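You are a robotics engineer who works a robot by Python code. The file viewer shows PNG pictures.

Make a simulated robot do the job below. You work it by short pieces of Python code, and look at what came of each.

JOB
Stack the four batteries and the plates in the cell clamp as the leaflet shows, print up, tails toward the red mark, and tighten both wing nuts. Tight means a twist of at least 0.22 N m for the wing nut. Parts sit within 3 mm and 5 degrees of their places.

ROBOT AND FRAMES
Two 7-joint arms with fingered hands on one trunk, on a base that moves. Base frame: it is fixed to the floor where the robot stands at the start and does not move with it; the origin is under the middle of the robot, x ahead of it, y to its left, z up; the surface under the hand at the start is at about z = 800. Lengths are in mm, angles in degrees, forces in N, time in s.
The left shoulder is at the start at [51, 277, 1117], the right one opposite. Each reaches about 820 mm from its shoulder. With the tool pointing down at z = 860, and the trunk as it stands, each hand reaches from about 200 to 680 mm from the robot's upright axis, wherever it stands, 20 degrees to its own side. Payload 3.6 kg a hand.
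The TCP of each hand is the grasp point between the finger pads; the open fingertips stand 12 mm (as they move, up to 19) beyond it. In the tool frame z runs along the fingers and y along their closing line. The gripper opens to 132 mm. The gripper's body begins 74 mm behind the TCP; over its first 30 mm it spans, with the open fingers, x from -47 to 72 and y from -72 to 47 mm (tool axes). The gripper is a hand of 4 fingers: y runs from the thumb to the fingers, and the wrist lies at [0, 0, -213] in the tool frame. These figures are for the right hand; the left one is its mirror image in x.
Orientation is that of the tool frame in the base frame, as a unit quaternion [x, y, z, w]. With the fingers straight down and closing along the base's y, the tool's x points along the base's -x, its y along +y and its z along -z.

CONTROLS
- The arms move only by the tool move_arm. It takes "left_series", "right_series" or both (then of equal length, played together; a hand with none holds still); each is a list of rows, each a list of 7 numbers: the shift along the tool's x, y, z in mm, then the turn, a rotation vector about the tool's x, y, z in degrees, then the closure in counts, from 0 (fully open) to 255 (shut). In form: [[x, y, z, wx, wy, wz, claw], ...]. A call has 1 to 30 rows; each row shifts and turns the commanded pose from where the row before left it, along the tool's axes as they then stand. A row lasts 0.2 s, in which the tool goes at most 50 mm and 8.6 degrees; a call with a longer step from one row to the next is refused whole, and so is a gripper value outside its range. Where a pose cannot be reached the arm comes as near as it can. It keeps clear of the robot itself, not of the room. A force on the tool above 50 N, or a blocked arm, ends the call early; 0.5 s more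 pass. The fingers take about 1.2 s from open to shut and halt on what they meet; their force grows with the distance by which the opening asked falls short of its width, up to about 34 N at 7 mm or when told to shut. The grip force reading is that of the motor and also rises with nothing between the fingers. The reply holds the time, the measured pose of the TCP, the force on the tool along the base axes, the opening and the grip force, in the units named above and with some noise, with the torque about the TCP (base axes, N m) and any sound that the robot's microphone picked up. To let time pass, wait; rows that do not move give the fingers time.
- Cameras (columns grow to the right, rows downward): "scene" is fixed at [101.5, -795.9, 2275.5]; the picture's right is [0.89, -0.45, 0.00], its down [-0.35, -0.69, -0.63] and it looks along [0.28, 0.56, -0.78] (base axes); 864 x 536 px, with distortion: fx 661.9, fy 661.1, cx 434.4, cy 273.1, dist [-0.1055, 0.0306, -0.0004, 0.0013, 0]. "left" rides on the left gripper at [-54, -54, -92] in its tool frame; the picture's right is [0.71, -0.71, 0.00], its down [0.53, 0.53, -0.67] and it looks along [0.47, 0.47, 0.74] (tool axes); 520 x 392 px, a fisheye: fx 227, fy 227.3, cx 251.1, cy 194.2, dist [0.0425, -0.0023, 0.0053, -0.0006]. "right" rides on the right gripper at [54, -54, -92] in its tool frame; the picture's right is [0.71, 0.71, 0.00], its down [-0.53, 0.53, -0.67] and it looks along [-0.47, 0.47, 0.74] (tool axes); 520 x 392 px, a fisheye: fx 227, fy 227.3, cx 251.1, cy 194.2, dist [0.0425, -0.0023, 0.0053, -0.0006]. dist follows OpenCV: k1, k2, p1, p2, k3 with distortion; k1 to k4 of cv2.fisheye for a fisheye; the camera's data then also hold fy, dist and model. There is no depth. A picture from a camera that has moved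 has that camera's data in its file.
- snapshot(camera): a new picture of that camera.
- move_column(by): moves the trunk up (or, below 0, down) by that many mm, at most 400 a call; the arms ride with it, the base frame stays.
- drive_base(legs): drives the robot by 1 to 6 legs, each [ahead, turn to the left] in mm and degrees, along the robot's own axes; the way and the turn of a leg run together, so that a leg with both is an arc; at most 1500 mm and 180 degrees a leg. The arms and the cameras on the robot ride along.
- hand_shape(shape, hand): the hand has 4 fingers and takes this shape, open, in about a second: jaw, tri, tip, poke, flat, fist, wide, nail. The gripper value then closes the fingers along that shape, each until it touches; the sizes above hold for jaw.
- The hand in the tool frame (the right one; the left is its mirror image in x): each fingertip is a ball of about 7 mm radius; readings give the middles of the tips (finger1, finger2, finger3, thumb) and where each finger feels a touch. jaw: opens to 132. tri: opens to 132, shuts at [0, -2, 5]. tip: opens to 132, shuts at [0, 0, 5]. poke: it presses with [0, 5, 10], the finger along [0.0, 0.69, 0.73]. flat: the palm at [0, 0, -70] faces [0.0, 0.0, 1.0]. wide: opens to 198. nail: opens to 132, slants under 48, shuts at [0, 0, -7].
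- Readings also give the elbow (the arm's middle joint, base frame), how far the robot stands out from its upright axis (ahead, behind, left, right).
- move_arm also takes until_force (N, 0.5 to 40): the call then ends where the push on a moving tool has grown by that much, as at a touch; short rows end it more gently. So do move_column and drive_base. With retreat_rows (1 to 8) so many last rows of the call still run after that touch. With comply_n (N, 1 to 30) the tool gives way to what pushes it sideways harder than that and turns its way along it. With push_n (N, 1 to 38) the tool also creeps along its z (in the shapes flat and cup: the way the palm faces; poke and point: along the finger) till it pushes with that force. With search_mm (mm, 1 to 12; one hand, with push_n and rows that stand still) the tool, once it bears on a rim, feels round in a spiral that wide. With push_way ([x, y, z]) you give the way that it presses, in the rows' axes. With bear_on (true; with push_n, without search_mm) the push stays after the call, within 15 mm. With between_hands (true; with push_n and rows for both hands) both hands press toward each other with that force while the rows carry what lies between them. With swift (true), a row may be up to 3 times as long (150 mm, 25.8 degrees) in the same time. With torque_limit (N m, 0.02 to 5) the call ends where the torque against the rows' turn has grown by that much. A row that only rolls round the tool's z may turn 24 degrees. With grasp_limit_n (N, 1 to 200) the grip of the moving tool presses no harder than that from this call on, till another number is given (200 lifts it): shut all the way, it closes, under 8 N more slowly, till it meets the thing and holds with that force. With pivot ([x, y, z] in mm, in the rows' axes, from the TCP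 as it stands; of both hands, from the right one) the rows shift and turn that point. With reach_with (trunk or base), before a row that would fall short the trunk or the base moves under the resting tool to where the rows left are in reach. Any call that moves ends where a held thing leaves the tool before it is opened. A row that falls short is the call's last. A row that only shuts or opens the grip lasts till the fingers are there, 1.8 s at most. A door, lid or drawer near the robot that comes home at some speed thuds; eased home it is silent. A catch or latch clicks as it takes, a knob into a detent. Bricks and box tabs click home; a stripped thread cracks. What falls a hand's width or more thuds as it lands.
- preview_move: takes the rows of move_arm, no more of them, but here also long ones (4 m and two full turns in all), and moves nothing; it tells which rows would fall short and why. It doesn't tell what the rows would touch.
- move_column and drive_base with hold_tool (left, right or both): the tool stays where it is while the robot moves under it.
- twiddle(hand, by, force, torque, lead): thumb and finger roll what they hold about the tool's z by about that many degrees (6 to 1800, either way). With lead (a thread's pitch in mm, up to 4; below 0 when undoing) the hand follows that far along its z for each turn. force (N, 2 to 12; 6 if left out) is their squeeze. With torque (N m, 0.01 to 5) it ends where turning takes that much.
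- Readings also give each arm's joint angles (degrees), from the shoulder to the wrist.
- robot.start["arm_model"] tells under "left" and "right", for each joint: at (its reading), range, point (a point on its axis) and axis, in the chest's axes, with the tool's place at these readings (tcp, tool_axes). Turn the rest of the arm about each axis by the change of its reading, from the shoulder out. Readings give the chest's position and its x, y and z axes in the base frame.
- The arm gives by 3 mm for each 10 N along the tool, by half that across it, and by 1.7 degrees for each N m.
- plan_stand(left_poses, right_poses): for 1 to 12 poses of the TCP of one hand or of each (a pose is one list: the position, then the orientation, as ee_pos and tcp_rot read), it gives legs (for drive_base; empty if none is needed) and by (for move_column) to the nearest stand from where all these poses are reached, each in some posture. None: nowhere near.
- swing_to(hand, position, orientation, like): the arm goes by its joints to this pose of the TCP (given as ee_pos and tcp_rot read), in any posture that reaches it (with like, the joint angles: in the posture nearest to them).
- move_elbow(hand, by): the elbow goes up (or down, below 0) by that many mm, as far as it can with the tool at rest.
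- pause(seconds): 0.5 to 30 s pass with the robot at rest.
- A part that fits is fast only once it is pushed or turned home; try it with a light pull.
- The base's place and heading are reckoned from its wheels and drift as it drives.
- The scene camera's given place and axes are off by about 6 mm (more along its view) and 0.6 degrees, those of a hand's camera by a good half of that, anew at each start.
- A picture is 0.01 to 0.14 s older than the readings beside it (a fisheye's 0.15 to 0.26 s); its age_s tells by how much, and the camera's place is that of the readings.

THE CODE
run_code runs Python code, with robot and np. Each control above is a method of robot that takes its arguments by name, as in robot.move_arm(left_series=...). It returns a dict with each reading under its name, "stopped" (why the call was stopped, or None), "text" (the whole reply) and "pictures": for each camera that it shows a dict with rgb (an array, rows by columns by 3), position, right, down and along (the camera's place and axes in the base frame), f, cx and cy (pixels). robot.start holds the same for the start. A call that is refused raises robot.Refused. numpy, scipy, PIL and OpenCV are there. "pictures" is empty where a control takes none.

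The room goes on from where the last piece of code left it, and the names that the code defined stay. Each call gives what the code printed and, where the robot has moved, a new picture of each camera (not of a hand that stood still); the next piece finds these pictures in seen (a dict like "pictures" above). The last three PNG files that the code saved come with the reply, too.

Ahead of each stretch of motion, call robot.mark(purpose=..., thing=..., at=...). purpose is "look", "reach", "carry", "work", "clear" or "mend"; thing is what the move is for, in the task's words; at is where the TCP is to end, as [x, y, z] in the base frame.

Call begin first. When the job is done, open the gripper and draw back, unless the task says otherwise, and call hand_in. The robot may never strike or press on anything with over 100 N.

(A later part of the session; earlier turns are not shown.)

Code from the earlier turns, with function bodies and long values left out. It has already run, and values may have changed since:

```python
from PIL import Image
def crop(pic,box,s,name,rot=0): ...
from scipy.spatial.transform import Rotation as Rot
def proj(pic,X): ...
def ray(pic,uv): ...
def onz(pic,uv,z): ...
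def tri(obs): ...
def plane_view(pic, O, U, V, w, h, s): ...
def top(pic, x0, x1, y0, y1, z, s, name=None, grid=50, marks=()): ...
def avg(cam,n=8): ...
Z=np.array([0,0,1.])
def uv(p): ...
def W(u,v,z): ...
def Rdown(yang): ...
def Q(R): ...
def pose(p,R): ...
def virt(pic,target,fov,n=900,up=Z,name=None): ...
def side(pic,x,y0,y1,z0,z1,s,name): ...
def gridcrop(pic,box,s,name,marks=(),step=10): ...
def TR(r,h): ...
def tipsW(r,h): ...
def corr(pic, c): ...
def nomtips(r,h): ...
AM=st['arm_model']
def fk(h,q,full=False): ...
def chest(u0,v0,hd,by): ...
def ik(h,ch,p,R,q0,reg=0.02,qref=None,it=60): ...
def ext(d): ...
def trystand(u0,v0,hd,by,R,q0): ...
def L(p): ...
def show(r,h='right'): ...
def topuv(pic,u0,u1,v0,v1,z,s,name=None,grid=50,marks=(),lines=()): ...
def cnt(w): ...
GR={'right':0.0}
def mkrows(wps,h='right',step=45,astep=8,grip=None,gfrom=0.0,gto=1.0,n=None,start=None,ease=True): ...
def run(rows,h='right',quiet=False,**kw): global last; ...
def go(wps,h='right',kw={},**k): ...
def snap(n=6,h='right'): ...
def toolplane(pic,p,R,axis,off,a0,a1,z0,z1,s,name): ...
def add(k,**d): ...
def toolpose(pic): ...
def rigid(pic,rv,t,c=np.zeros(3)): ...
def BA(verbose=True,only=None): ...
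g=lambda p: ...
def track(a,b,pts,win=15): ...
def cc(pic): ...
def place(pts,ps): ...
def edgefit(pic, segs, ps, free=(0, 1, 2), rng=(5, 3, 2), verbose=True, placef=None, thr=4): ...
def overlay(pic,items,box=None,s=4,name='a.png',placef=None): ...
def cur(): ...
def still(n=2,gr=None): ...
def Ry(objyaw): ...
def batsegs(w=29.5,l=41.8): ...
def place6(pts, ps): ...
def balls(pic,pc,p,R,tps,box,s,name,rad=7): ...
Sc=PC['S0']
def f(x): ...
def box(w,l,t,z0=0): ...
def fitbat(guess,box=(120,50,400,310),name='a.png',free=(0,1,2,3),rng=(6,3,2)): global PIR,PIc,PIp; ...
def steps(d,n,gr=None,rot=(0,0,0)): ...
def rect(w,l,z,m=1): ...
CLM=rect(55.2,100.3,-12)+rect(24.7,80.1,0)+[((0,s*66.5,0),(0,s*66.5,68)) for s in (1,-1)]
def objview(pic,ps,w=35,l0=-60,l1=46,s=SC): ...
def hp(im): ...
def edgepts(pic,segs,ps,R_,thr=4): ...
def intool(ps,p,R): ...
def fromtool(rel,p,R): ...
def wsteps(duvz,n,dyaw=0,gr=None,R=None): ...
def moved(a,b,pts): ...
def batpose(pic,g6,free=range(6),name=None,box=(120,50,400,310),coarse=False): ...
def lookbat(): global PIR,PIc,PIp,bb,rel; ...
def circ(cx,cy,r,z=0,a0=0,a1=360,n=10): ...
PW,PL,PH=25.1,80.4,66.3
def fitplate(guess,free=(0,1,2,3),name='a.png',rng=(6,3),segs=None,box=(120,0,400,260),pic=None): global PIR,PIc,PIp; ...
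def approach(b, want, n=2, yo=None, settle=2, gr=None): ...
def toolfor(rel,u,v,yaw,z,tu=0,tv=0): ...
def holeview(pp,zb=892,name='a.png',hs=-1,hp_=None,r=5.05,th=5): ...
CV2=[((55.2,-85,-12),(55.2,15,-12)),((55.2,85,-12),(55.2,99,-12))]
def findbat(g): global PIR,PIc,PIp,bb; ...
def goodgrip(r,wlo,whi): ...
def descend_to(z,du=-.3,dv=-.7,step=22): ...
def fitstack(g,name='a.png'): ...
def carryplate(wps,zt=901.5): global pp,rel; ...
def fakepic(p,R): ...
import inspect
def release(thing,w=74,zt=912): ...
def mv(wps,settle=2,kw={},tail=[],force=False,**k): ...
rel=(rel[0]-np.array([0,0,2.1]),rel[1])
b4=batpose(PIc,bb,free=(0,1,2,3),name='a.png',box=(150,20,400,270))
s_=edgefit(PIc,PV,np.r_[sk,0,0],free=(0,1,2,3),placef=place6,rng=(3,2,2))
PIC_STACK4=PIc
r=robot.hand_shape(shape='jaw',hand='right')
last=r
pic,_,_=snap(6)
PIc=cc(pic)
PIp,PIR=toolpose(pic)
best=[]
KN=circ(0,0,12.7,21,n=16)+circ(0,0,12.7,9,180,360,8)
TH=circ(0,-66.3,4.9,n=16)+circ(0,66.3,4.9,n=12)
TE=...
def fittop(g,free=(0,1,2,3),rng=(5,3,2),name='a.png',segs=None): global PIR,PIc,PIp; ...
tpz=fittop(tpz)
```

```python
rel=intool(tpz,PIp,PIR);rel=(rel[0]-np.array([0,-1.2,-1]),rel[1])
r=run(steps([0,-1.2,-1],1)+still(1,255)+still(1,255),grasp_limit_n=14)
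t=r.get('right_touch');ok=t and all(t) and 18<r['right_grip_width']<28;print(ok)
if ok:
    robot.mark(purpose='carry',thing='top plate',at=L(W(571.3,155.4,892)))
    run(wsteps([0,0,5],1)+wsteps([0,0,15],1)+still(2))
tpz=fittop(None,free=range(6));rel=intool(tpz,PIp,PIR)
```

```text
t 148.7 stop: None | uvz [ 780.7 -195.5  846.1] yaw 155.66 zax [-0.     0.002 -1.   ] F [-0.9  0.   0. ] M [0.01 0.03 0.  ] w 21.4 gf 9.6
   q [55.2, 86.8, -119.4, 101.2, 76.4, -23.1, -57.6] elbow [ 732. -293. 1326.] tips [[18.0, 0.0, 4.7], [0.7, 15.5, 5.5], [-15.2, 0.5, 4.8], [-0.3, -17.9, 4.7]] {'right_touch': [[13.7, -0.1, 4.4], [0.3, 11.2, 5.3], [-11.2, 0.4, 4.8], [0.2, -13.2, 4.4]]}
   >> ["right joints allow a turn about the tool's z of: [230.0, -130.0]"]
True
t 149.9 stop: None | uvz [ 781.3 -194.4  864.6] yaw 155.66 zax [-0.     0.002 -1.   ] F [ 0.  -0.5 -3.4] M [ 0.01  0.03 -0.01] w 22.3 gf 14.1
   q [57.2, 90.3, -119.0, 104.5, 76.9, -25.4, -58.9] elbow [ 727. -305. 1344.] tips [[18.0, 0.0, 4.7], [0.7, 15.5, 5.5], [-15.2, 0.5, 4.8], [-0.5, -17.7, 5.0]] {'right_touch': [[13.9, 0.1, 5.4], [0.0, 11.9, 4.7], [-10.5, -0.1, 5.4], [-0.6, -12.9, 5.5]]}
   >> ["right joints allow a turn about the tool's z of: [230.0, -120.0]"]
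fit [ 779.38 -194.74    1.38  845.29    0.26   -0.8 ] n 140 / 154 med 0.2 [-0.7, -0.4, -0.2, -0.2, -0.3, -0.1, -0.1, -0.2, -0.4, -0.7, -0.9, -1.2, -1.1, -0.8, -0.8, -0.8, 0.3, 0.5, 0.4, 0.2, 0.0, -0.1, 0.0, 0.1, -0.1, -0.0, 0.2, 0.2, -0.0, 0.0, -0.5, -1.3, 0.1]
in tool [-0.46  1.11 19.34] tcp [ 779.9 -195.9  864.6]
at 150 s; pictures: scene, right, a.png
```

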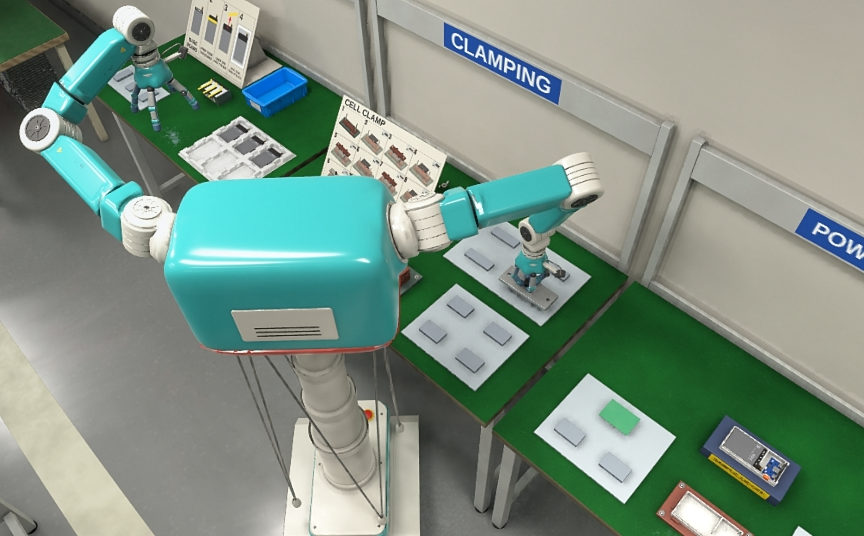

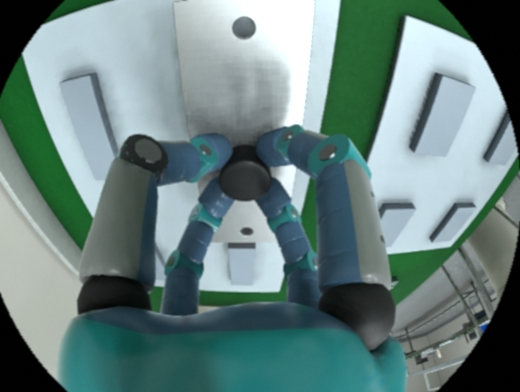

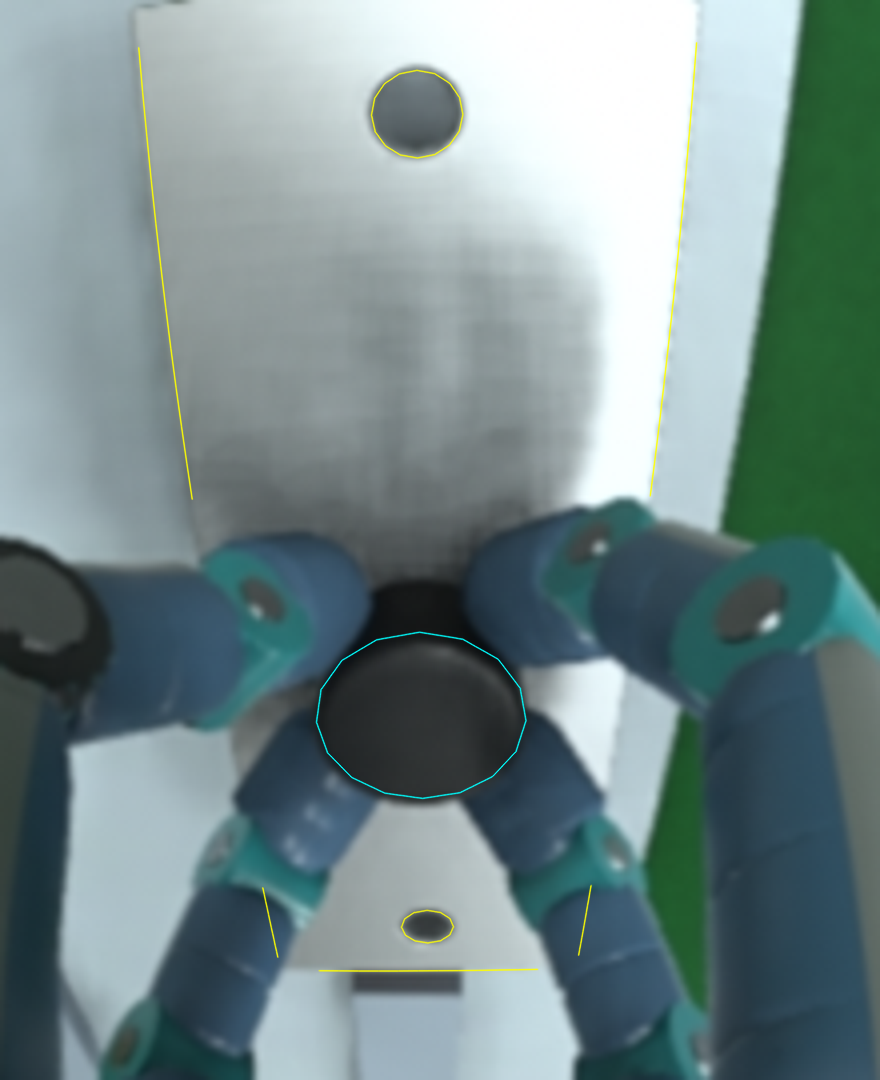

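```python
TE=[((29.8,-76,0),(29.8,-15,0)),((-29.8,-76,0),(-29.8,-15,0)),((-18,80.3,0),(18,80.3,0))]
tpz[4:]=0;tpz=fittop(tpz,name=None or 'a.png',rng=(2,2,1.6));rel=intool(tpz,PIp,PIR)
tp,tR=toolfor(rel,571.4,155.4,0.2,903.8)
mv([(W(760,-160,905),None),(W(680,0,932),tR),(W(610,100,935),tR),(tp+W(3,-8,8),tR),(tp,tR)],step=38)
tpz=fittop(None,rng=(3,2,1.6),name='b.png');rel=intool(tpz,PIp,PIR)
clx=edgefit(PIc,CV2[:1],np.array([571.5,155.6,.35,822,0,0]),free=(0,2),placef=place6,rng=(5,3,2))
BOLT=circ(0,PH,3,67.5)+circ(0,-PH,3,67.5)
overlay(PIc,[(TH+TE,tpz),(CLM[:8]+BOLT,np.array([clx[0],155.6,.35,822.7,0,0]))],(140,0,360,270),4,'b.png',place6)
holeview(tpz,890.3)
```

```text
fit [ 779.38 -194.68    1.46  845.41    0.      0.  ] n 131 / 134 med 0.2 [-0.3, -0.1, 0.1, 0.0, -0.1, -0.1, -0.1, -0.4, -0.6, -0.9, -1.1, -1.4, -1.2, -0.8, -0.7, -0.6, 0.1, 0.2, 0.2, 0.0, -0.0, -0.1, 0.1, 0.2, 0.0, 0.1, 0.3, 0.2, 0.2, -0.2, 0.4]
in tool [-0.51  1.15 19.22] tcp [ 779.9 -195.9  864.6]
t 153.4 stop: None | uvz [574.1 153.4 925.2] yaw 154.27 zax [-0.005  0.003 -1.   ] F [-0.5 -0.8 -3.2] M [-0.03 -0.01 -0.01] w 22.1 gf 13.9
   q [75.6, 41.6, -101.6, 112.8, 70.2, -61.8, 2.1] elbow [ 738.  -38. 1284.] tips [[18.0, 0.0, 4.7], [0.7, 15.5, 5.5], [-15.2, 0.5, 4.8], [-0.5, -17.7, 5.0]] {'right_touch': [[14.4, -0.4, 4.9], [-0.2, 12.0, 5.0], [-11.6, 0.9, 5.0], [-0.1, -12.9, 5.2]]}
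   >> ["right joints allow a turn about the tool's z of: [210.0, -190.0]"]
   cam-derived [573.5 154.2 924.3] 154.29
fit [573.25 155.13  -0.14 905.79   0.19   0.19] n 133 / 134 med 0.3 [0.0, -0.0, -0.2, -0.3, -0.4, -0.6, -0.5, -0.4, -0.3, -0.4, -0.3, -0.1, 0.1, 0.3, 0.3, 0.2, 0.8, 1.1, 0.9, 0.8, 0.7, 0.3, -0.2, -0.3, -0.4, -0.2, -0.1, 0.4, -0.4, 0.2, -0.1]
in tool [-0.53  0.73 18.49] tcp [573.5 154.2 924.3]
fit [574.6  155.6   -1.77 822.     0.     0.  ] n 15 / 50 med 0.75 [-0.0]
hole [573.09  88.84 905.57]
at 153 s; pictures: scene, right, b.png, a.png
```

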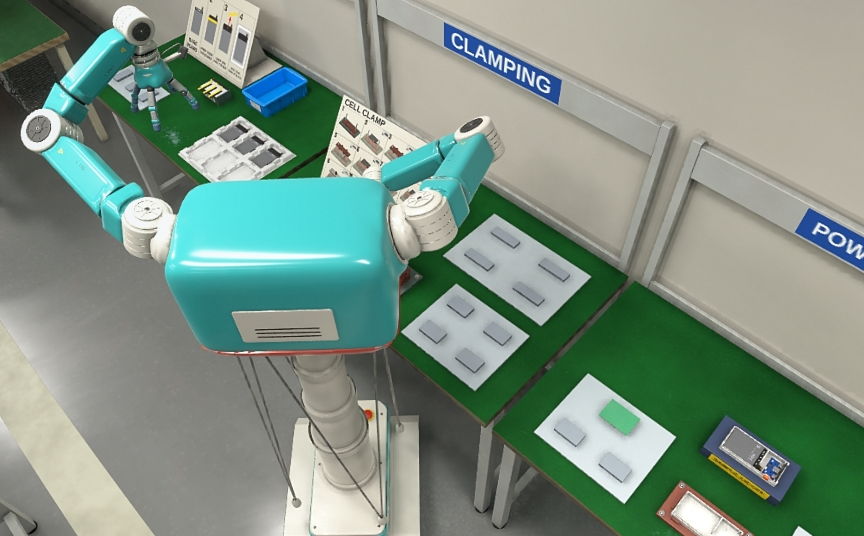

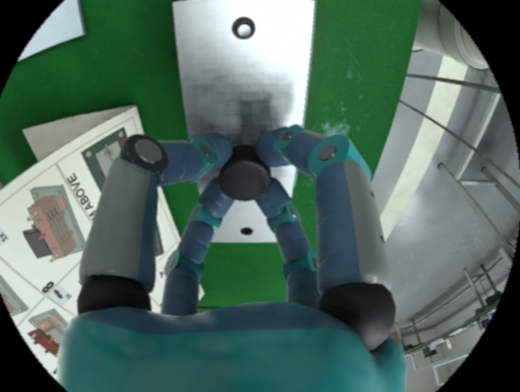

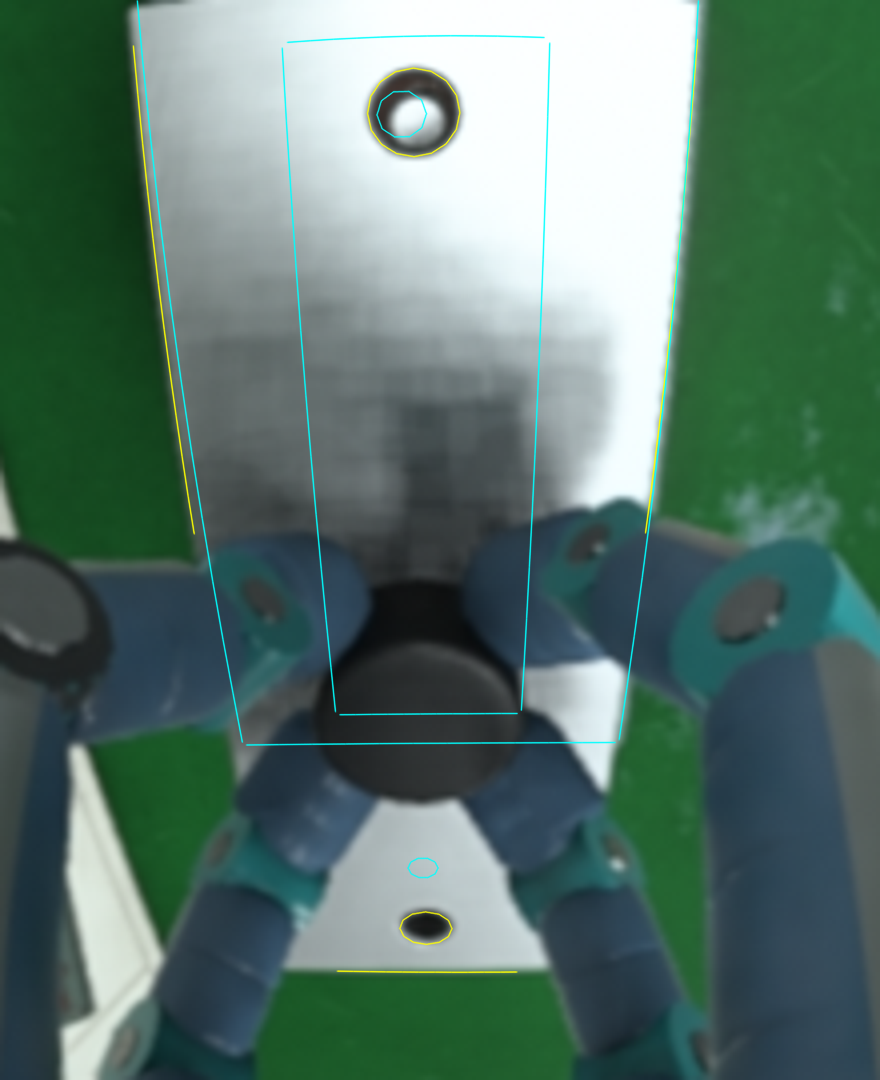

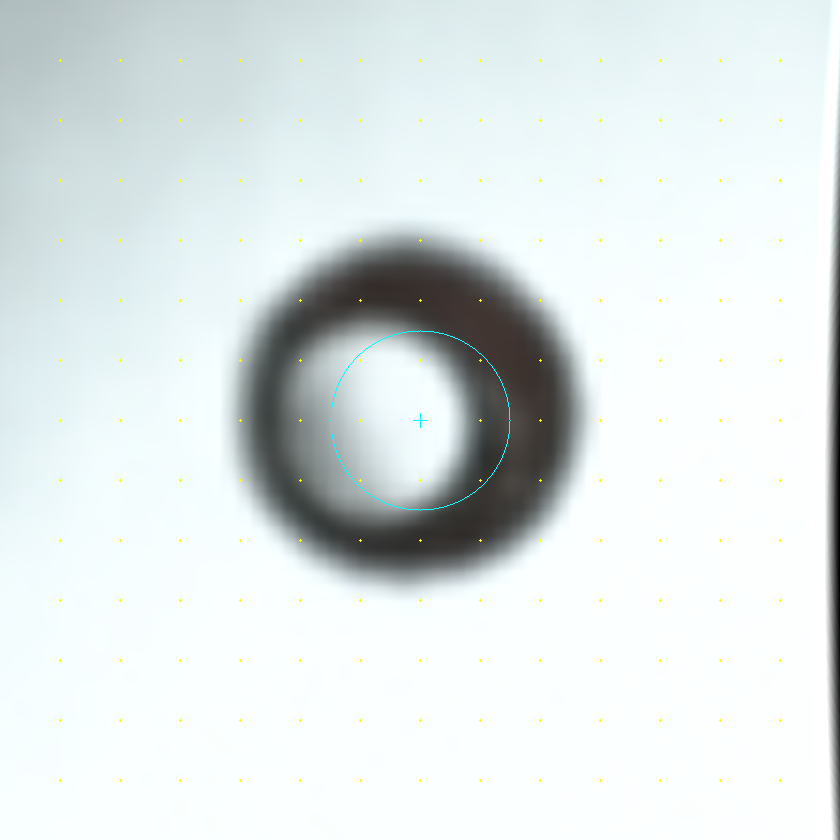

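```python
r=run(wsteps([-0.2,1.4,-3],1,dyaw=.15)+wsteps([0,0,-15],4)+still(2),until_force=2.5)
tpz=fittop(None,rng=(3,2,1.6),name='b.png')
```

```text
t 155.3 stop: None | uvz [572.7 156.7 906.6] yaw 154.27 zax [-0.005  0.003 -1.   ] F [ 1.   0.3 -2.6] M [ 0.06 -0.01  0.02] w 22.1 gf 13.8
   q [73.7, 39.9, -102.3, 110.1, 68.5, -60.9, 1.9] elbow [ 735.  -35. 1268.] tips [[18.0, 0.0, 4.7], [0.7, 15.5, 5.5], [-15.2, 0.5, 4.8], [-0.5, -17.7, 5.0]] {'right_touch': [[14.4, -0.7, 5.6], [-0.3, 12.3, 5.0], [-11.4, 0.1, 4.6], [0.3, -13.0, 5.5]]}
   >> ["right joints allow a turn about the tool's z of: [220.0, -190.0]"]
fit [572.08 157.61   0.07 887.71   0.05   0.29] n 123 / 134 med 0.21 [-0.3, 0.1, 0.2, 0.2, 0.0, -0.2, -0.2, -0.4, -0.6, -0.7, -0.8, -0.9, 0.0, 0.5, 0.5, 1.2, 0.2, -0.9, None, 0.7, 0.0, -0.3, -0.6, -1.0, -0.1, -0.4, -0.1, 0.2, -0.1, -0.1, 0.1]
in tool [-0.76  0.91 18.8 ] tcp [572.3 156.4 906.5]
at 155 s; pictures: scene, right, b.png
```

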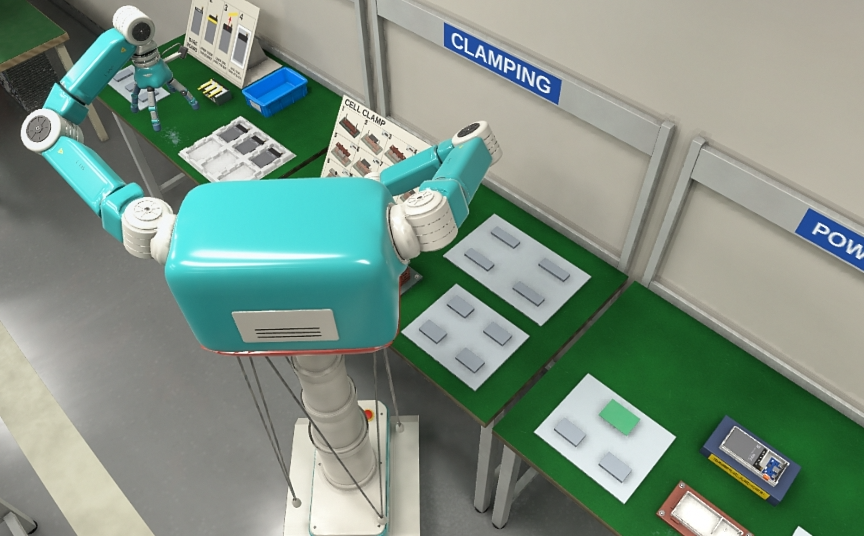

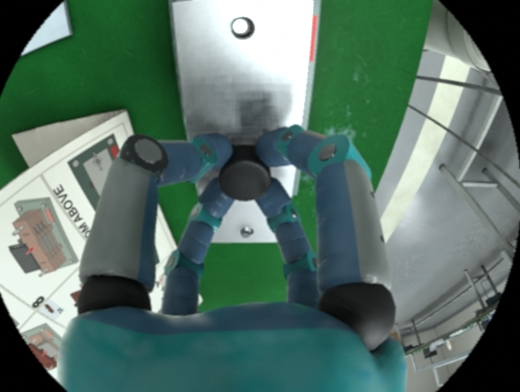

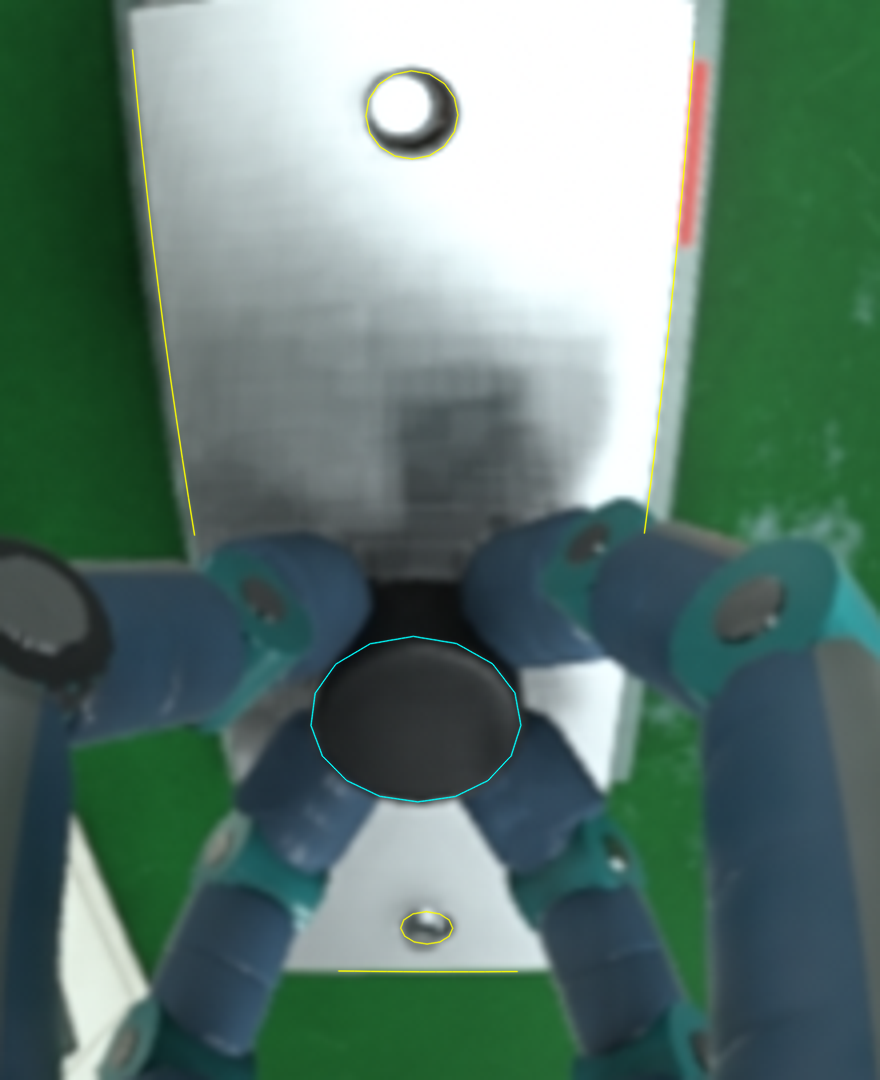

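```python
r=run(wsteps([0.6,-0.7,-3],1)+wsteps([0,0,-9],3)+wsteps([0,0,-4.5],3)+still(2),until_force=4)
tpz=fittop(None,rng=(3,2,1.6),name='b.png',segs=TE)
```

```text
t 157.2 stop: stopped in row 7 (right hand): the force on the tool changed by as much as was asked; the commanded pose now lies on the row's line, as far along as the tool got | uvz [573.3 156.8 893.9] yaw 154.27 zax [-0.005  0.003 -1.   ] F [ 0.   0.  -0.2] M [0.01 0.01 0.04] w 22.4 gf 14.3
   q [72.3, 39.0, -102.8, 108.4, 67.4, -60.1, 1.4] elbow [ 732.  -31. 1259.] tips [[18.0, 0.0, 4.7], [0.7, 15.5, 5.5], [-15.2, 0.5, 4.8], [-0.5, -17.7, 5.0]] {'right_touch': [[13.6, 0.1, 5.3], [-0.5, 12.2, 5.3], [-11.2, -0.1, 5.4], [-0.7, -13.3, 4.9]]}
   >> ["right joints allow a turn about the tool's z of: [240.0, -190.0]", "stopped in row 7 (right hand): the force on the tool changed by as much as was asked; the commanded pose now lies on the row's line, as far along as the tool got"]
fit [571.9  156.35  -0.27 874.61   0.13   0.23] n 68 / 78 med 0.12 [0.0, 0.1, 0.0]
in tool [-0.24  0.39 18.29] tcp [572.1 155.9 892.9]
at 157 s; pictures: scene, right, b.png
```

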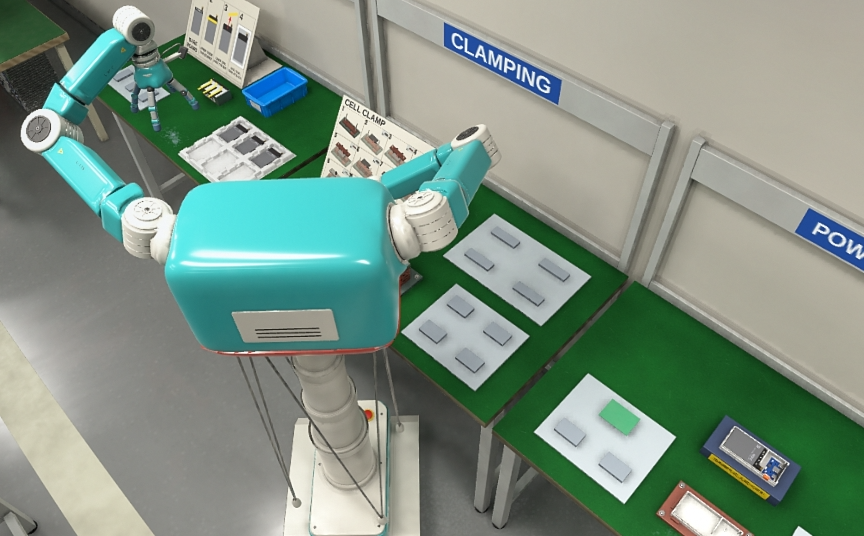

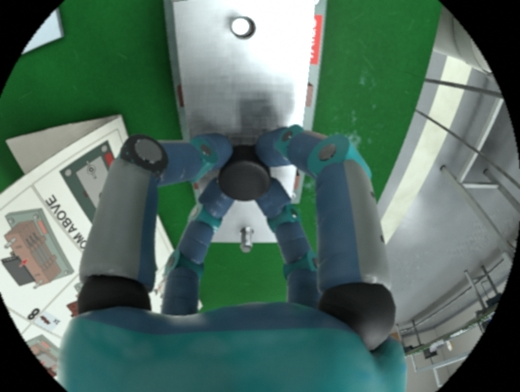

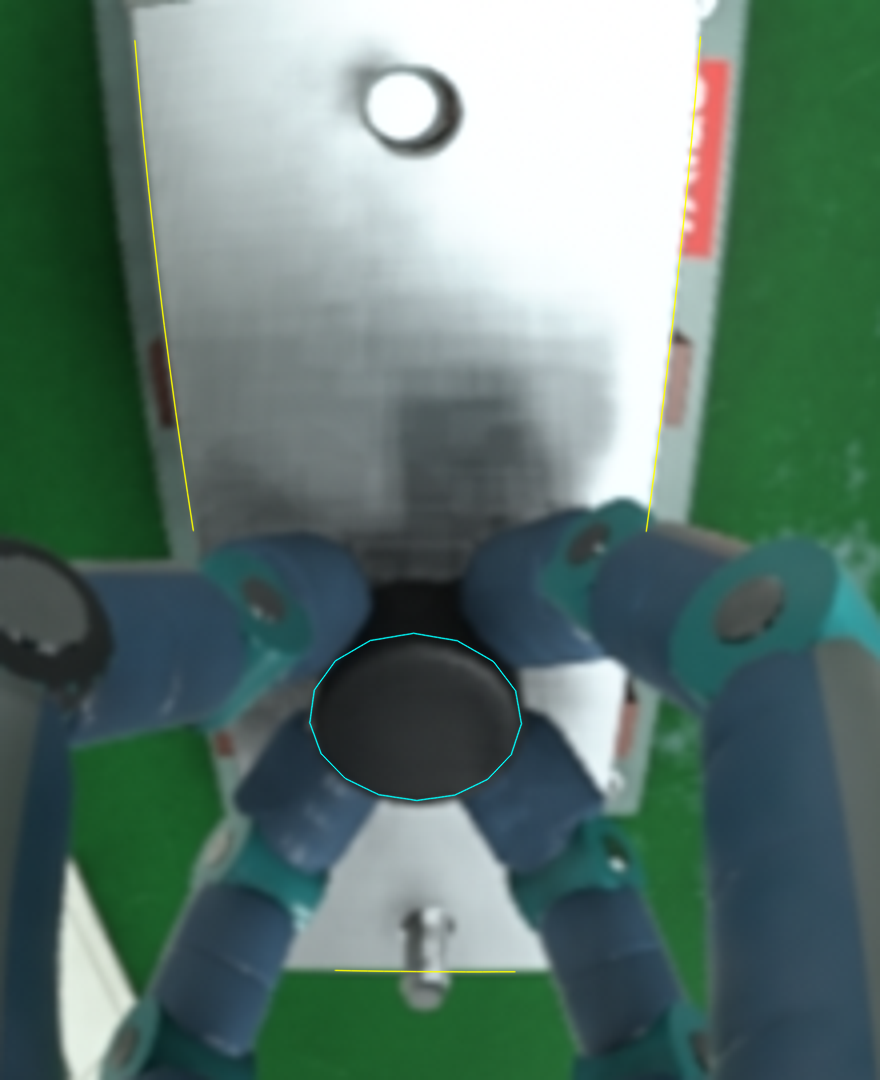

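```python
print(last['text'])
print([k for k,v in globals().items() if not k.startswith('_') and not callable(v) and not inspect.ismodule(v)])
print(AM['right']['range'],AM['right']['point'],AM['right']['axis'],AM['right']['at'])
```

```text
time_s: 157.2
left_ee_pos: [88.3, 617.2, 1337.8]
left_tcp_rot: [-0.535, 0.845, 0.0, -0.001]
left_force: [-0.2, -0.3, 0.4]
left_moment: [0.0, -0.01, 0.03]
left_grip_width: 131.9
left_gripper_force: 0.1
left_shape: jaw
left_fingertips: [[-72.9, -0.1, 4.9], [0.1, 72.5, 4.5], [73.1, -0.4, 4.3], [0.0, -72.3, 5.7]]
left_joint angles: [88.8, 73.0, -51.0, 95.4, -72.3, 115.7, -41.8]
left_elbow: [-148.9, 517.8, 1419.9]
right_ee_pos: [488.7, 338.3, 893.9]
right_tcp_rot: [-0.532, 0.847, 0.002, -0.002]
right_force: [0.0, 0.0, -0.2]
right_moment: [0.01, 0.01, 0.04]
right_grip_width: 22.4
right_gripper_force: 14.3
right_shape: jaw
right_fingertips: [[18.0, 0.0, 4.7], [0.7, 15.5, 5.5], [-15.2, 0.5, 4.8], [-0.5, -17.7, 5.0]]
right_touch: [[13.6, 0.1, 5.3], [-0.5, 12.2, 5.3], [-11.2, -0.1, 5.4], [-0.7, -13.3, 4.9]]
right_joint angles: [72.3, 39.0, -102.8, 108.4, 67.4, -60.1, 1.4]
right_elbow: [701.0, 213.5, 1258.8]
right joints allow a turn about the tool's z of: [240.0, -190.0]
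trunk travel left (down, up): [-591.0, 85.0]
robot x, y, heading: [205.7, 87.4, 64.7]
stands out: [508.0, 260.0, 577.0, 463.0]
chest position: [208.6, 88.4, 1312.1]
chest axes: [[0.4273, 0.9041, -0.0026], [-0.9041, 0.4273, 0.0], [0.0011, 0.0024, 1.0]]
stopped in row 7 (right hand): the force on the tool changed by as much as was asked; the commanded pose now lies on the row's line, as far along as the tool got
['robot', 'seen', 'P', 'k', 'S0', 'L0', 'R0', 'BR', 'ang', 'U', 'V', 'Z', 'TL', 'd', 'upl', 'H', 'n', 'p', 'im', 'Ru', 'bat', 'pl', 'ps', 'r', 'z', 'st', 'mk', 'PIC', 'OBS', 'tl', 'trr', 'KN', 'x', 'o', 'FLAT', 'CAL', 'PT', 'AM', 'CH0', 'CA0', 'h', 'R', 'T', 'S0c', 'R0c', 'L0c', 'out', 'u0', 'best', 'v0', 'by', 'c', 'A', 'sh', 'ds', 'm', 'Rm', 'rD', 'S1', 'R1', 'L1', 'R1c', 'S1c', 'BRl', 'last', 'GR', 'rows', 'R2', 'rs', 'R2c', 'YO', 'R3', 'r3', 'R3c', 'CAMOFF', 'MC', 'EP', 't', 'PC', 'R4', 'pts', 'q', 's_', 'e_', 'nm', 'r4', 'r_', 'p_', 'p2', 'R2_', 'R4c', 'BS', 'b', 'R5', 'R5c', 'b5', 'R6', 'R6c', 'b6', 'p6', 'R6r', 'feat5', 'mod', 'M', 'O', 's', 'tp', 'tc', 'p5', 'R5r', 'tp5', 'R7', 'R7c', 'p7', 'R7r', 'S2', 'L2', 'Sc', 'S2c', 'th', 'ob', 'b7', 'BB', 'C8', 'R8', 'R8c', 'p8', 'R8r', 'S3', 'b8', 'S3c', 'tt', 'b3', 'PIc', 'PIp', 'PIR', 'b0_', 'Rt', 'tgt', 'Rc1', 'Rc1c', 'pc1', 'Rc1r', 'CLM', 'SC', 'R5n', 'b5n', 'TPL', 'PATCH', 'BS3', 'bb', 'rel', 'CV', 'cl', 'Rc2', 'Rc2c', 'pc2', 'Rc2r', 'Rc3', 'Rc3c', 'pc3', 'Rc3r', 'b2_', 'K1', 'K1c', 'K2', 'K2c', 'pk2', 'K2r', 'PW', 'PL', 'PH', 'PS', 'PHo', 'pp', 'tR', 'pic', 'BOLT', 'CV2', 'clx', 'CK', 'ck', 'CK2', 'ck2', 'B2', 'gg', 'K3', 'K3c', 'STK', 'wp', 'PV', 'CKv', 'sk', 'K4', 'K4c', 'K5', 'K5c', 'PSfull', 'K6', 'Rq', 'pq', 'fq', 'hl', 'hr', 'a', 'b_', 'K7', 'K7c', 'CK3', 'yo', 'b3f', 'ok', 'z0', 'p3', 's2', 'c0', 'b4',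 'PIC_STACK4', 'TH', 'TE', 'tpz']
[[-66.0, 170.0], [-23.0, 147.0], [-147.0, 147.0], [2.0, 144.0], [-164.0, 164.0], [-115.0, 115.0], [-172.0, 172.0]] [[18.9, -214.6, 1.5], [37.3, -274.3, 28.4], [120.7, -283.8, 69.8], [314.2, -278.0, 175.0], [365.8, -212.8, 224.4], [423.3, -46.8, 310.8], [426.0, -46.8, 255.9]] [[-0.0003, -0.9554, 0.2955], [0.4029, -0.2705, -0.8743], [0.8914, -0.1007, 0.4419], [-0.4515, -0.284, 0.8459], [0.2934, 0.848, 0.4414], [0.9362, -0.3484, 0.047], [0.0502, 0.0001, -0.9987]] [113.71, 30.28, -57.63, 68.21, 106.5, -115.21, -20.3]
at 157 s; pictures: none, as the robot has not moved
```

```python
Sn=avg('scene',8);Snc=dict(Sc);Snc['rgb']=Sn['rgb']
gridcrop(Snc,(240,330,450,536),5,'a.png')
gridcrop(PIc,(330,0,520,260),4.5,'b.png')
gridcrop(PIC_STACK4,(250,60,520,340),4,'c.png')
print(uv(PIc['position']),uv(PIC_STACK4['position']))
```

```text
[568.73678179  88.63103904 981.47368725] [ 602.55697778   94.22988708 1000.02559371]
at 157 s; pictures: a.png, b.png, c.png
```

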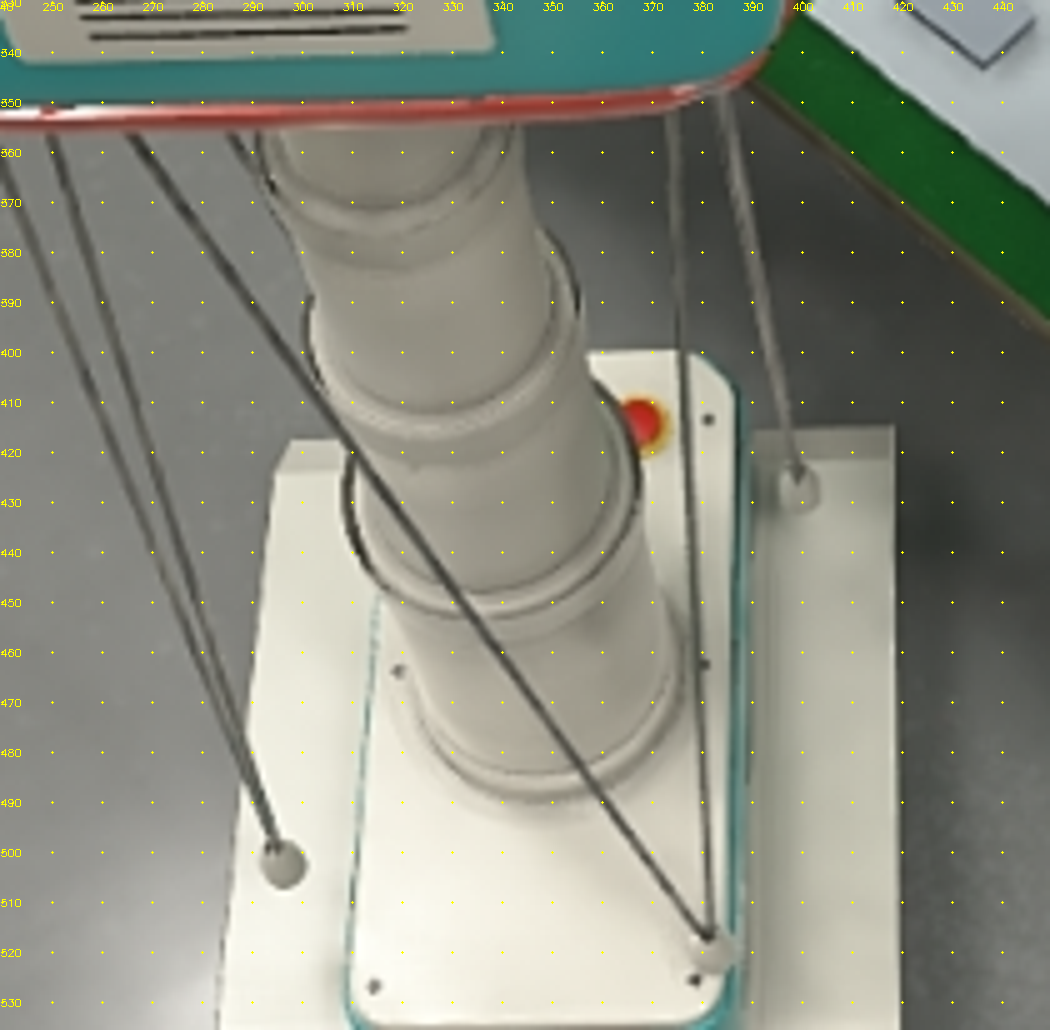

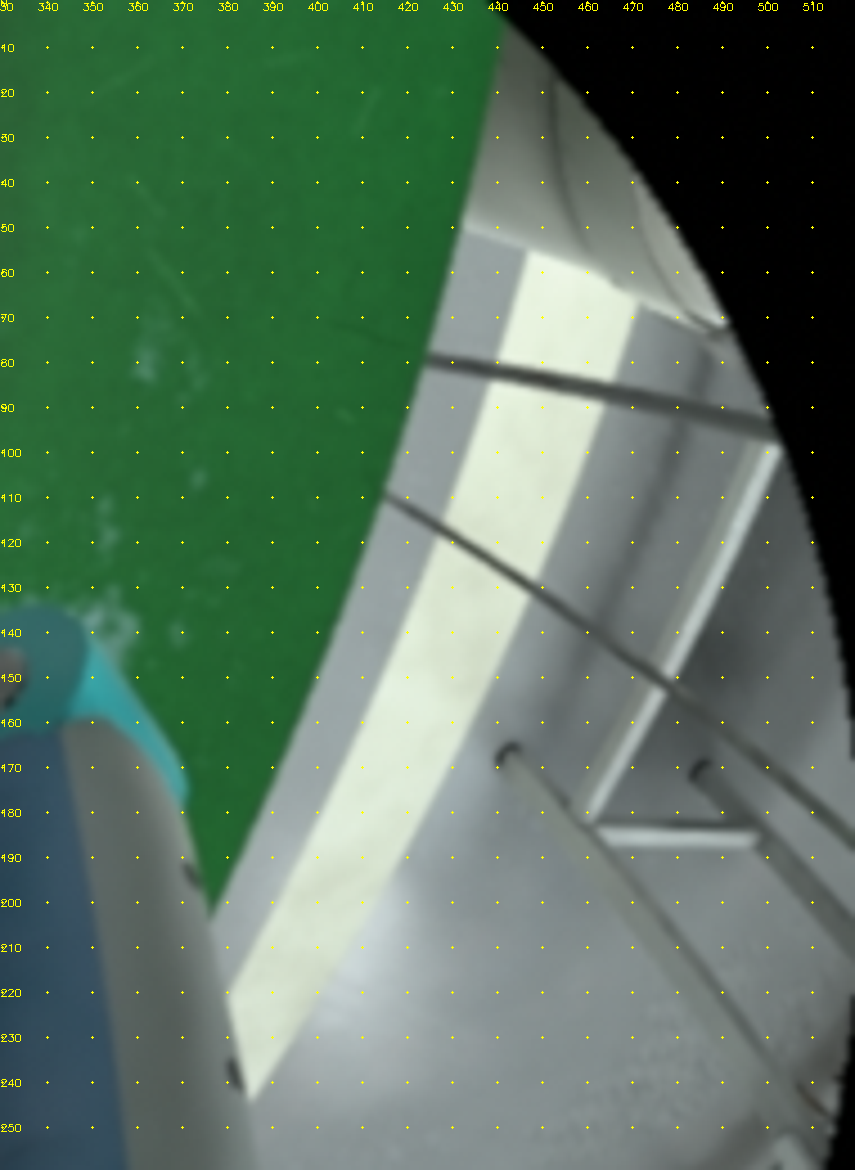

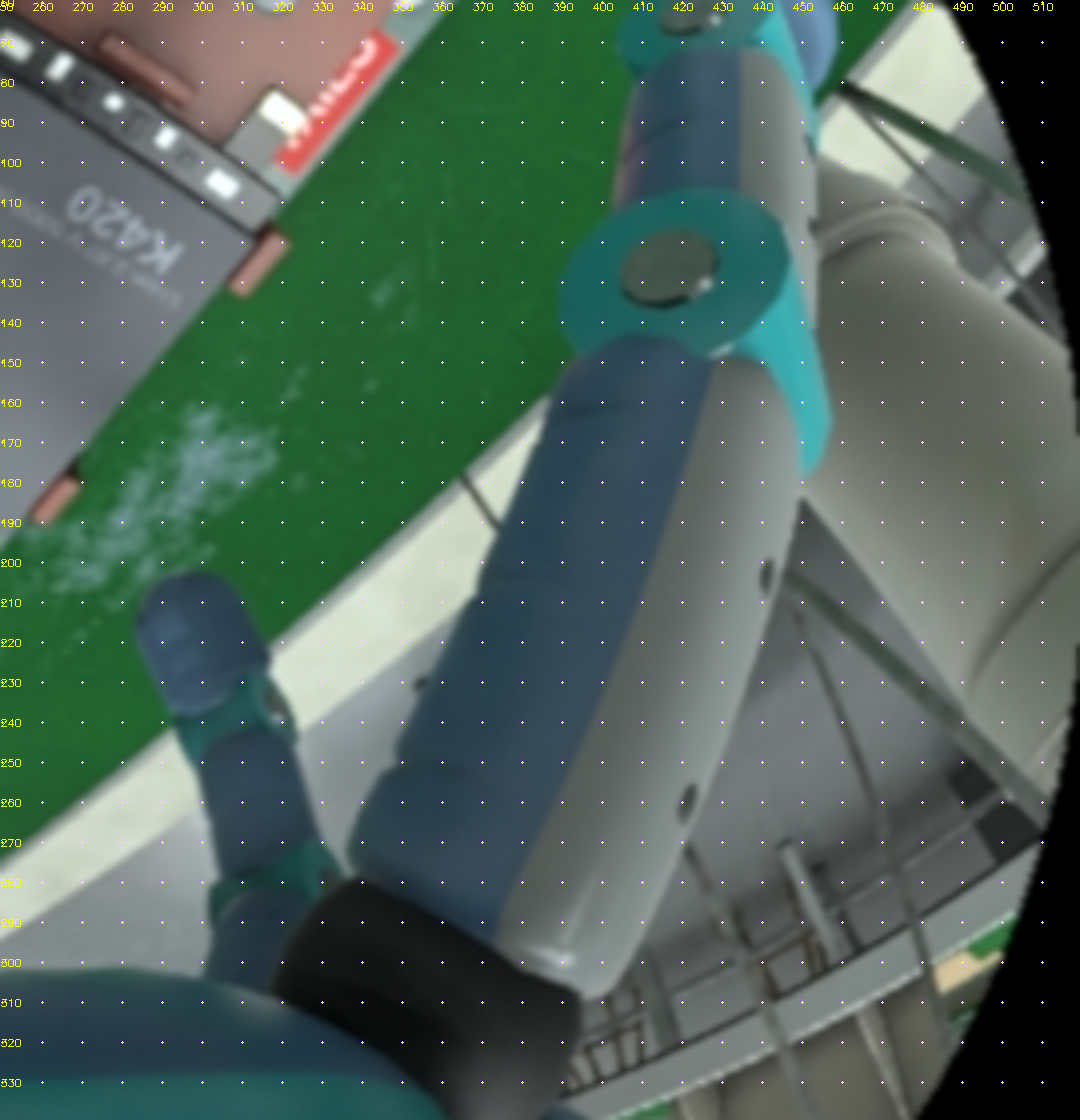

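```python
print('edge',uv(onz(PIc,np.array([[432.5,50],[424,79],[414.5,109],[398,155],[376.5,204]]),804)).round(0))
print('edge',uv(onz(PIC_STACK4,np.array([[365,178],[316,223],[270,258]]),804)).round(0))
print('edge scene',uv(onz(Snc,np.array([[392,349],[420,372],[449,395]]),800)).round(0))
B0=np.array([205.7,87.4,0]);Rz=Rot.from_euler('z',64.7,degrees=True).as_matrix()
for z in (150,200,250,300):
    print(z,((onz(Snc,np.array([[296,502],[399,428],[381.5,519],[418.5,415],[298,417],[375,400],[387,407]]),z)-B0)@Rz).round(0)[:,:2].tolist())
# rod 1: plane from the scene and from the hand camera
def plane(pic,a,b):
    r_=ray(pic,np.array([a,b],float));n=np.cross(r_[0],r_[1]);n/=np.linalg.norm(n);return n,n@np.asarray(pic['position'])
for nm,sa,ha in [('A',((399,423),(383.5,348)),((461,81),(505,106))),('B',((381.5,517),(374,352)),((465,86),(513,140)))]:
    n1,d1=plane(Snc,*sa);n2,d2=plane(PIC_STACK4,*ha)
    for z in (300,780,804,1100):
        X=np.linalg.solve(np.array([n1,n2,Z]),[d1,d2,z]);print(nm,z,uv(X).round(0),((X-B0)@Rz).round(0))
```

```text
edge [[416.  86. 804.]
 [417. 113. 804.]
 [417. 143. 804.]
 [416. 195. 804.]
 [415. 265. 804.]]
edge [[414. 151. 804.]
 [412. 240. 804.]
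 [416. 342. 804.]]
edge scene [[ 402.  -52.  800.]
 [ 403. -154.  800.]
 [ 406. -253.  800.]]
150 [[-94.0, 181.0], [163.0, -155.0], [-155.0, -101.0], [211.0, -224.0], [214.0, 203.0], [275.0, -69.0], [246.0, -112.0]]
200 [[-111.0, 170.0], [140.0, -158.0], [-171.0, -105.0], [186.0, -225.0], [189.0, 192.0], [249.0, -74.0], [220.0, -116.0]]
250 [[-129.0, 159.0], [116.0, -161.0], [-187.0, -109.0], [161.0, -226.0], [164.0, 180.0], [222.0, -79.0], [194.0, -120.0]]
300 [[-147.0, 148.0], [92.0, -164.0], [-204.0, -113.0], [136.0, -228.0], [139.0, 169.0], [196.0, -84.0], [169.0, -124.0]]
A 300 [427.  -9. 300.] [ 127. -161.  300.]
A 780 [407.  -8. 780.] [ 114. -146.  780.]
A 804 [406.  -8. 804.] [ 113. -146.  804.]
A 1100 [ 394.   -8. 1100.] [ 105. -137. 1100.]
B 300 [ 179. -189.  300.] [-176. -112.  300.]
B 780 [364. -22. 780.] [  73. -126.  780.]
B 804 [373. -14. 804.] [  86. -126.  804.]
B 1100 [ 487.   89. 1100.] [ 239. -135. 1100.]
at 157 s; pictures: none, as the robot has not moved
```

```python
print('opp leg',uv(onz(PIc,np.array([[443,166],[485,170]]),0)).round(0))
qn=np.array(last['right_joint angles']);ch=(np.array(last['chest position']),np.array(last['chest axes']).T)
t,Rt,pts,axs=fk('right',qn,True);print(uv(ch[0]+pts@ch[1].T).round(0),uv(ch[0]+ch[1]@t).round(0),uv(np.array(last['right_elbow'])).round(0))
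print(uv(chest(223,14,64.7,220)[0]),uv(ch[0]),chest(223,14,64.7,220)[1].round(3))
def Q(R): return [float(x) for x in Rot.from_matrix(R).as_quat()]
poses=[L(W(929,252,825))+Q(Rdown(160)),L(W(925,490,825))+Q(Rdown(160)),L(W(571.5,89,895))+Q(Rdown(160)),L(W(571.5,222,895))+Q(Rdown(160))]
for P_ in (poses,poses[:1]+poses[2:],poses[1:2]+poses[3:],poses[:2]):
    print(robot.plan_stand(right_poses=P_)['text'])
```

```text
opp leg [[ -695.   728.     0.]
 [-1214.   730.     0.]]
[[ 392. -123. 1314.]
 [ 451. -155. 1327.]
 [ 538. -125. 1312.]
 [ 732.  -33. 1260.]
 [ 696.   37. 1204.]
 [ 573.  155. 1108.]
 [ 573.  155. 1053.]] [572. 155. 895.] [ 732.  -31. 1259.]
[ 230.03394703   21.10799474 1317.        ] [ 226.11929051   14.09207085 1312.1       ] [[ 0.427 -0.904  0.021]
 [ 0.903  0.427  0.045]
 [-0.05   0.     0.999]]
legs: [[0.0, 33.7], [270.4, 0.0], [0.0, 26.3]]
by: 0.0
legs: [[0.0, -45.0], [106.1, 0.0], [0.0, 75.0]]
by: 0.0
legs: [[0.0, 33.7], [270.4, 0.0], [0.0, 26.3]]
by: 0.0
legs: [[0.0, 26.6], [335.4, 0.0], [0.0, -11.6]]
by: -100.0
at 157 s; pictures: scene
```

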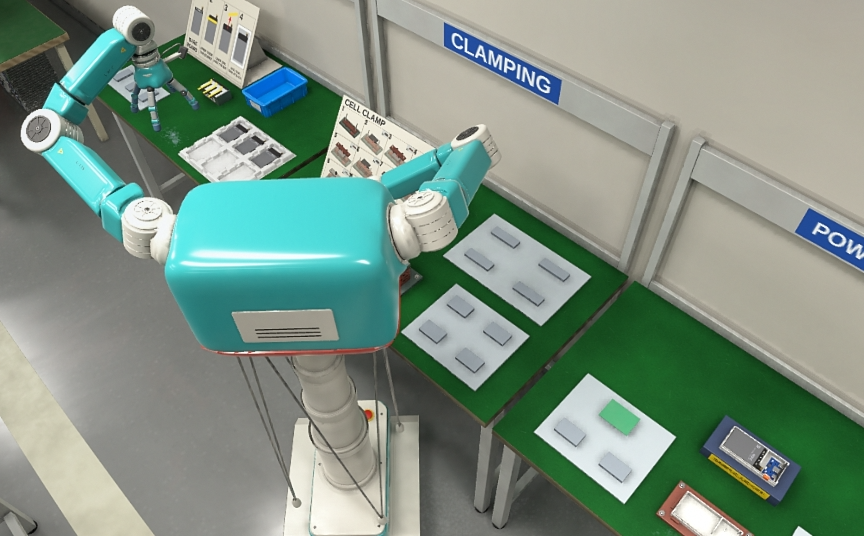

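```python
def chest2(u0,v0,rel_,by):
    Rz=Rot.from_euler('z',19.4+rel_,degrees=True).as_matrix()
    return W(u0,v0,0)+Rz@np.array([3,0,1092+by]),Rz
RG=np.array(AM['right']['range'])
def leafclear(pts):
    P_=uv(pts);chain=[P_[1],P_[2],P_[3],P_[4],P_[5],P_[6]]
    S=np.concatenate([np.linspace(a,b,15) for a,b in zip(chain[:-1],chain[1:])])
    dv=np.maximum(0,np.maximum(153-S[:,1],S[:,1]-577))
    d=1e9
    for a,b in (((822,1065),(683,804)),((822,1065),(870,804))):
        a=np.array(a,float);b=np.array(b,float);x=S[:,[0,2]]-a;t=np.clip(x@(b-a)/((b-a)@(b-a)),0,1)
        d=min(d,np.sqrt(((x-t[:,None]*(b-a))**2).sum(1)+dv**2).min())
    return d
def family(ch,p,R,q0,span=14):
    # sweep the elbow's self-motion from q0
    q,e,ea,pts=ik('right',ch,p,R,q0,it=120)
    if e>1 or ea>.5: return []
    out=[(q,pts)]
    for sg in (1,-1):
        qq=q.copy();prev=None
        for k in range(span):
            t,Rt,P_,axs=fk('right',qq,True);J=np.r_[np.cross(axs,t-P_).T,200*axs.T];nv=np.linalg.svd(J)[2][-1]
            if prev is None: nv=nv*np.sign(nv[0])*sg
            elif nv@prev<0: nv=-nv
            prev=nv;q2=qq+nv*12
            if (q2<RG[:,0]+2).any() or (q2>RG[:,1]-2).any(): break
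            qq,e,ea,pts=ik('right',ch,p,R,q2,it=20)
            if e>1: break
            out.append((qq,pts))
    return out
def marg(q): return np.minimum(q-RG[:,0],RG[:,1]-q)[:6].min()
TG={'n1':W(929,252,822),'n2':W(925,490,822),'b1':W(571.5,89,890),'b2':W(571.5,222,890)}
import time;t0=time.time()
for (u0,rl) in ((215,90),(235,85),(235,100)):
  for v0 in (220,290,360):
    for by in (220,300):
        ch=chest2(u0,v0,rl,by);s=''
        for k,p in TG.items():
            F=family(ch,p,Rdown(199),[40,80,-100,80,60,-40,-20] if k[0]=='n' else [20,70,-120,130,0,-50,0])
            if not F: s+=f' {k}:none';continue
            if k[0]=='n':
                q,pts=max(F,key=lambda f:min(leafclear(f[1]),40+4*marg(f[0])));s+=f' {k}: cl {leafclear(pts):.0f} m {marg(q):.0f}'
            else:
                q,pts=max(F,key=lambda f:marg(f[0]));s+=f' {k}: m {marg(q):.0f} cl {leafclear(pts):.0f}'
        print(u0,rl,v0,by,s)
print(time.time()-t0)
```

```text
215 90 220 220  n1: cl 90 m 52 n2: cl 79 m 26 b1: m 6 cl 132 b2:none
215 90 220 300  n1: cl 88 m 52 n2:none b1: m 21 cl 160 b2: m 14 cl 208
215 90 290 220  n1: cl 90 m 32 n2: cl 85 m 28 b1: m 15 cl 135 b2:none
215 90 290 300  n1: cl 87 m 50 n2: cl 76 m 11 b1: m 29 cl 167 b2: m 16 cl 200
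215 90 360 220  n1: cl 90 m 46 n2: cl 86 m 27 b1: m 27 cl 145 b2: m 7 cl 131
215 90 360 300  n1: cl 84 m 44 n2: cl 83 m 18 b1: m 35 cl 181 b2: m 21 cl 160
235 85 220 220  n1: cl 90 m 29 n2: cl 84 m 34 b1: m 3 cl 113 b2:none
235 85 220 300  n1: cl 90 m 37 n2: cl 55 m 9 b1: m 18 cl 150 b2: m 13 cl 213
235 85 290 220  n1: cl 90 m 53 n2: cl 86 m 45 b1: m 11 cl 127 b2:none
235 85 290 300  n1: cl 90 m 17 n2: cl 83 m 27 b1: m 25 cl 158 b2: m 14 cl 198
235 85 360 220  n1: cl 90 m 26 n2: cl 86 m 40 b1: m 22 cl 138 b2: m 4 cl 113
235 85 360 300  n1: cl 90 m 45 n2: cl 86 m 40 b1: m 35 cl 173 b2: m 18 cl 150
235 100 220 220  n1: cl 90 m 17 n2: cl 86 m 26 b1: m 12 cl 99 b2:none
235 100 220 300  n1: cl 90 m 38 n2: cl 78 m 16 b1: m 25 cl 146 b2: m 14 cl 182
235 100 290 220  n1: cl 90 m 14 n2: cl 86 m 22 b1: m 22 cl 120 b2: m 4 cl 104
235 100 290 300  n1: cl 89 m 37 n2: cl 85 m 14 b1: m 35 cl 154 b2: m 19 cl 147
235 100 360 220  n1: cl 90 m 39 n2: cl 86 m 54 b1: m 29 cl 127 b2: m 13 cl 98
235 100 360 300  n1: cl 84 m 33 n2: cl 86 m 56 b1: m 32 cl 164 b2: m 26 cl 146
6.649060249328613
at 157 s; pictures: none, as the robot has not moved
```

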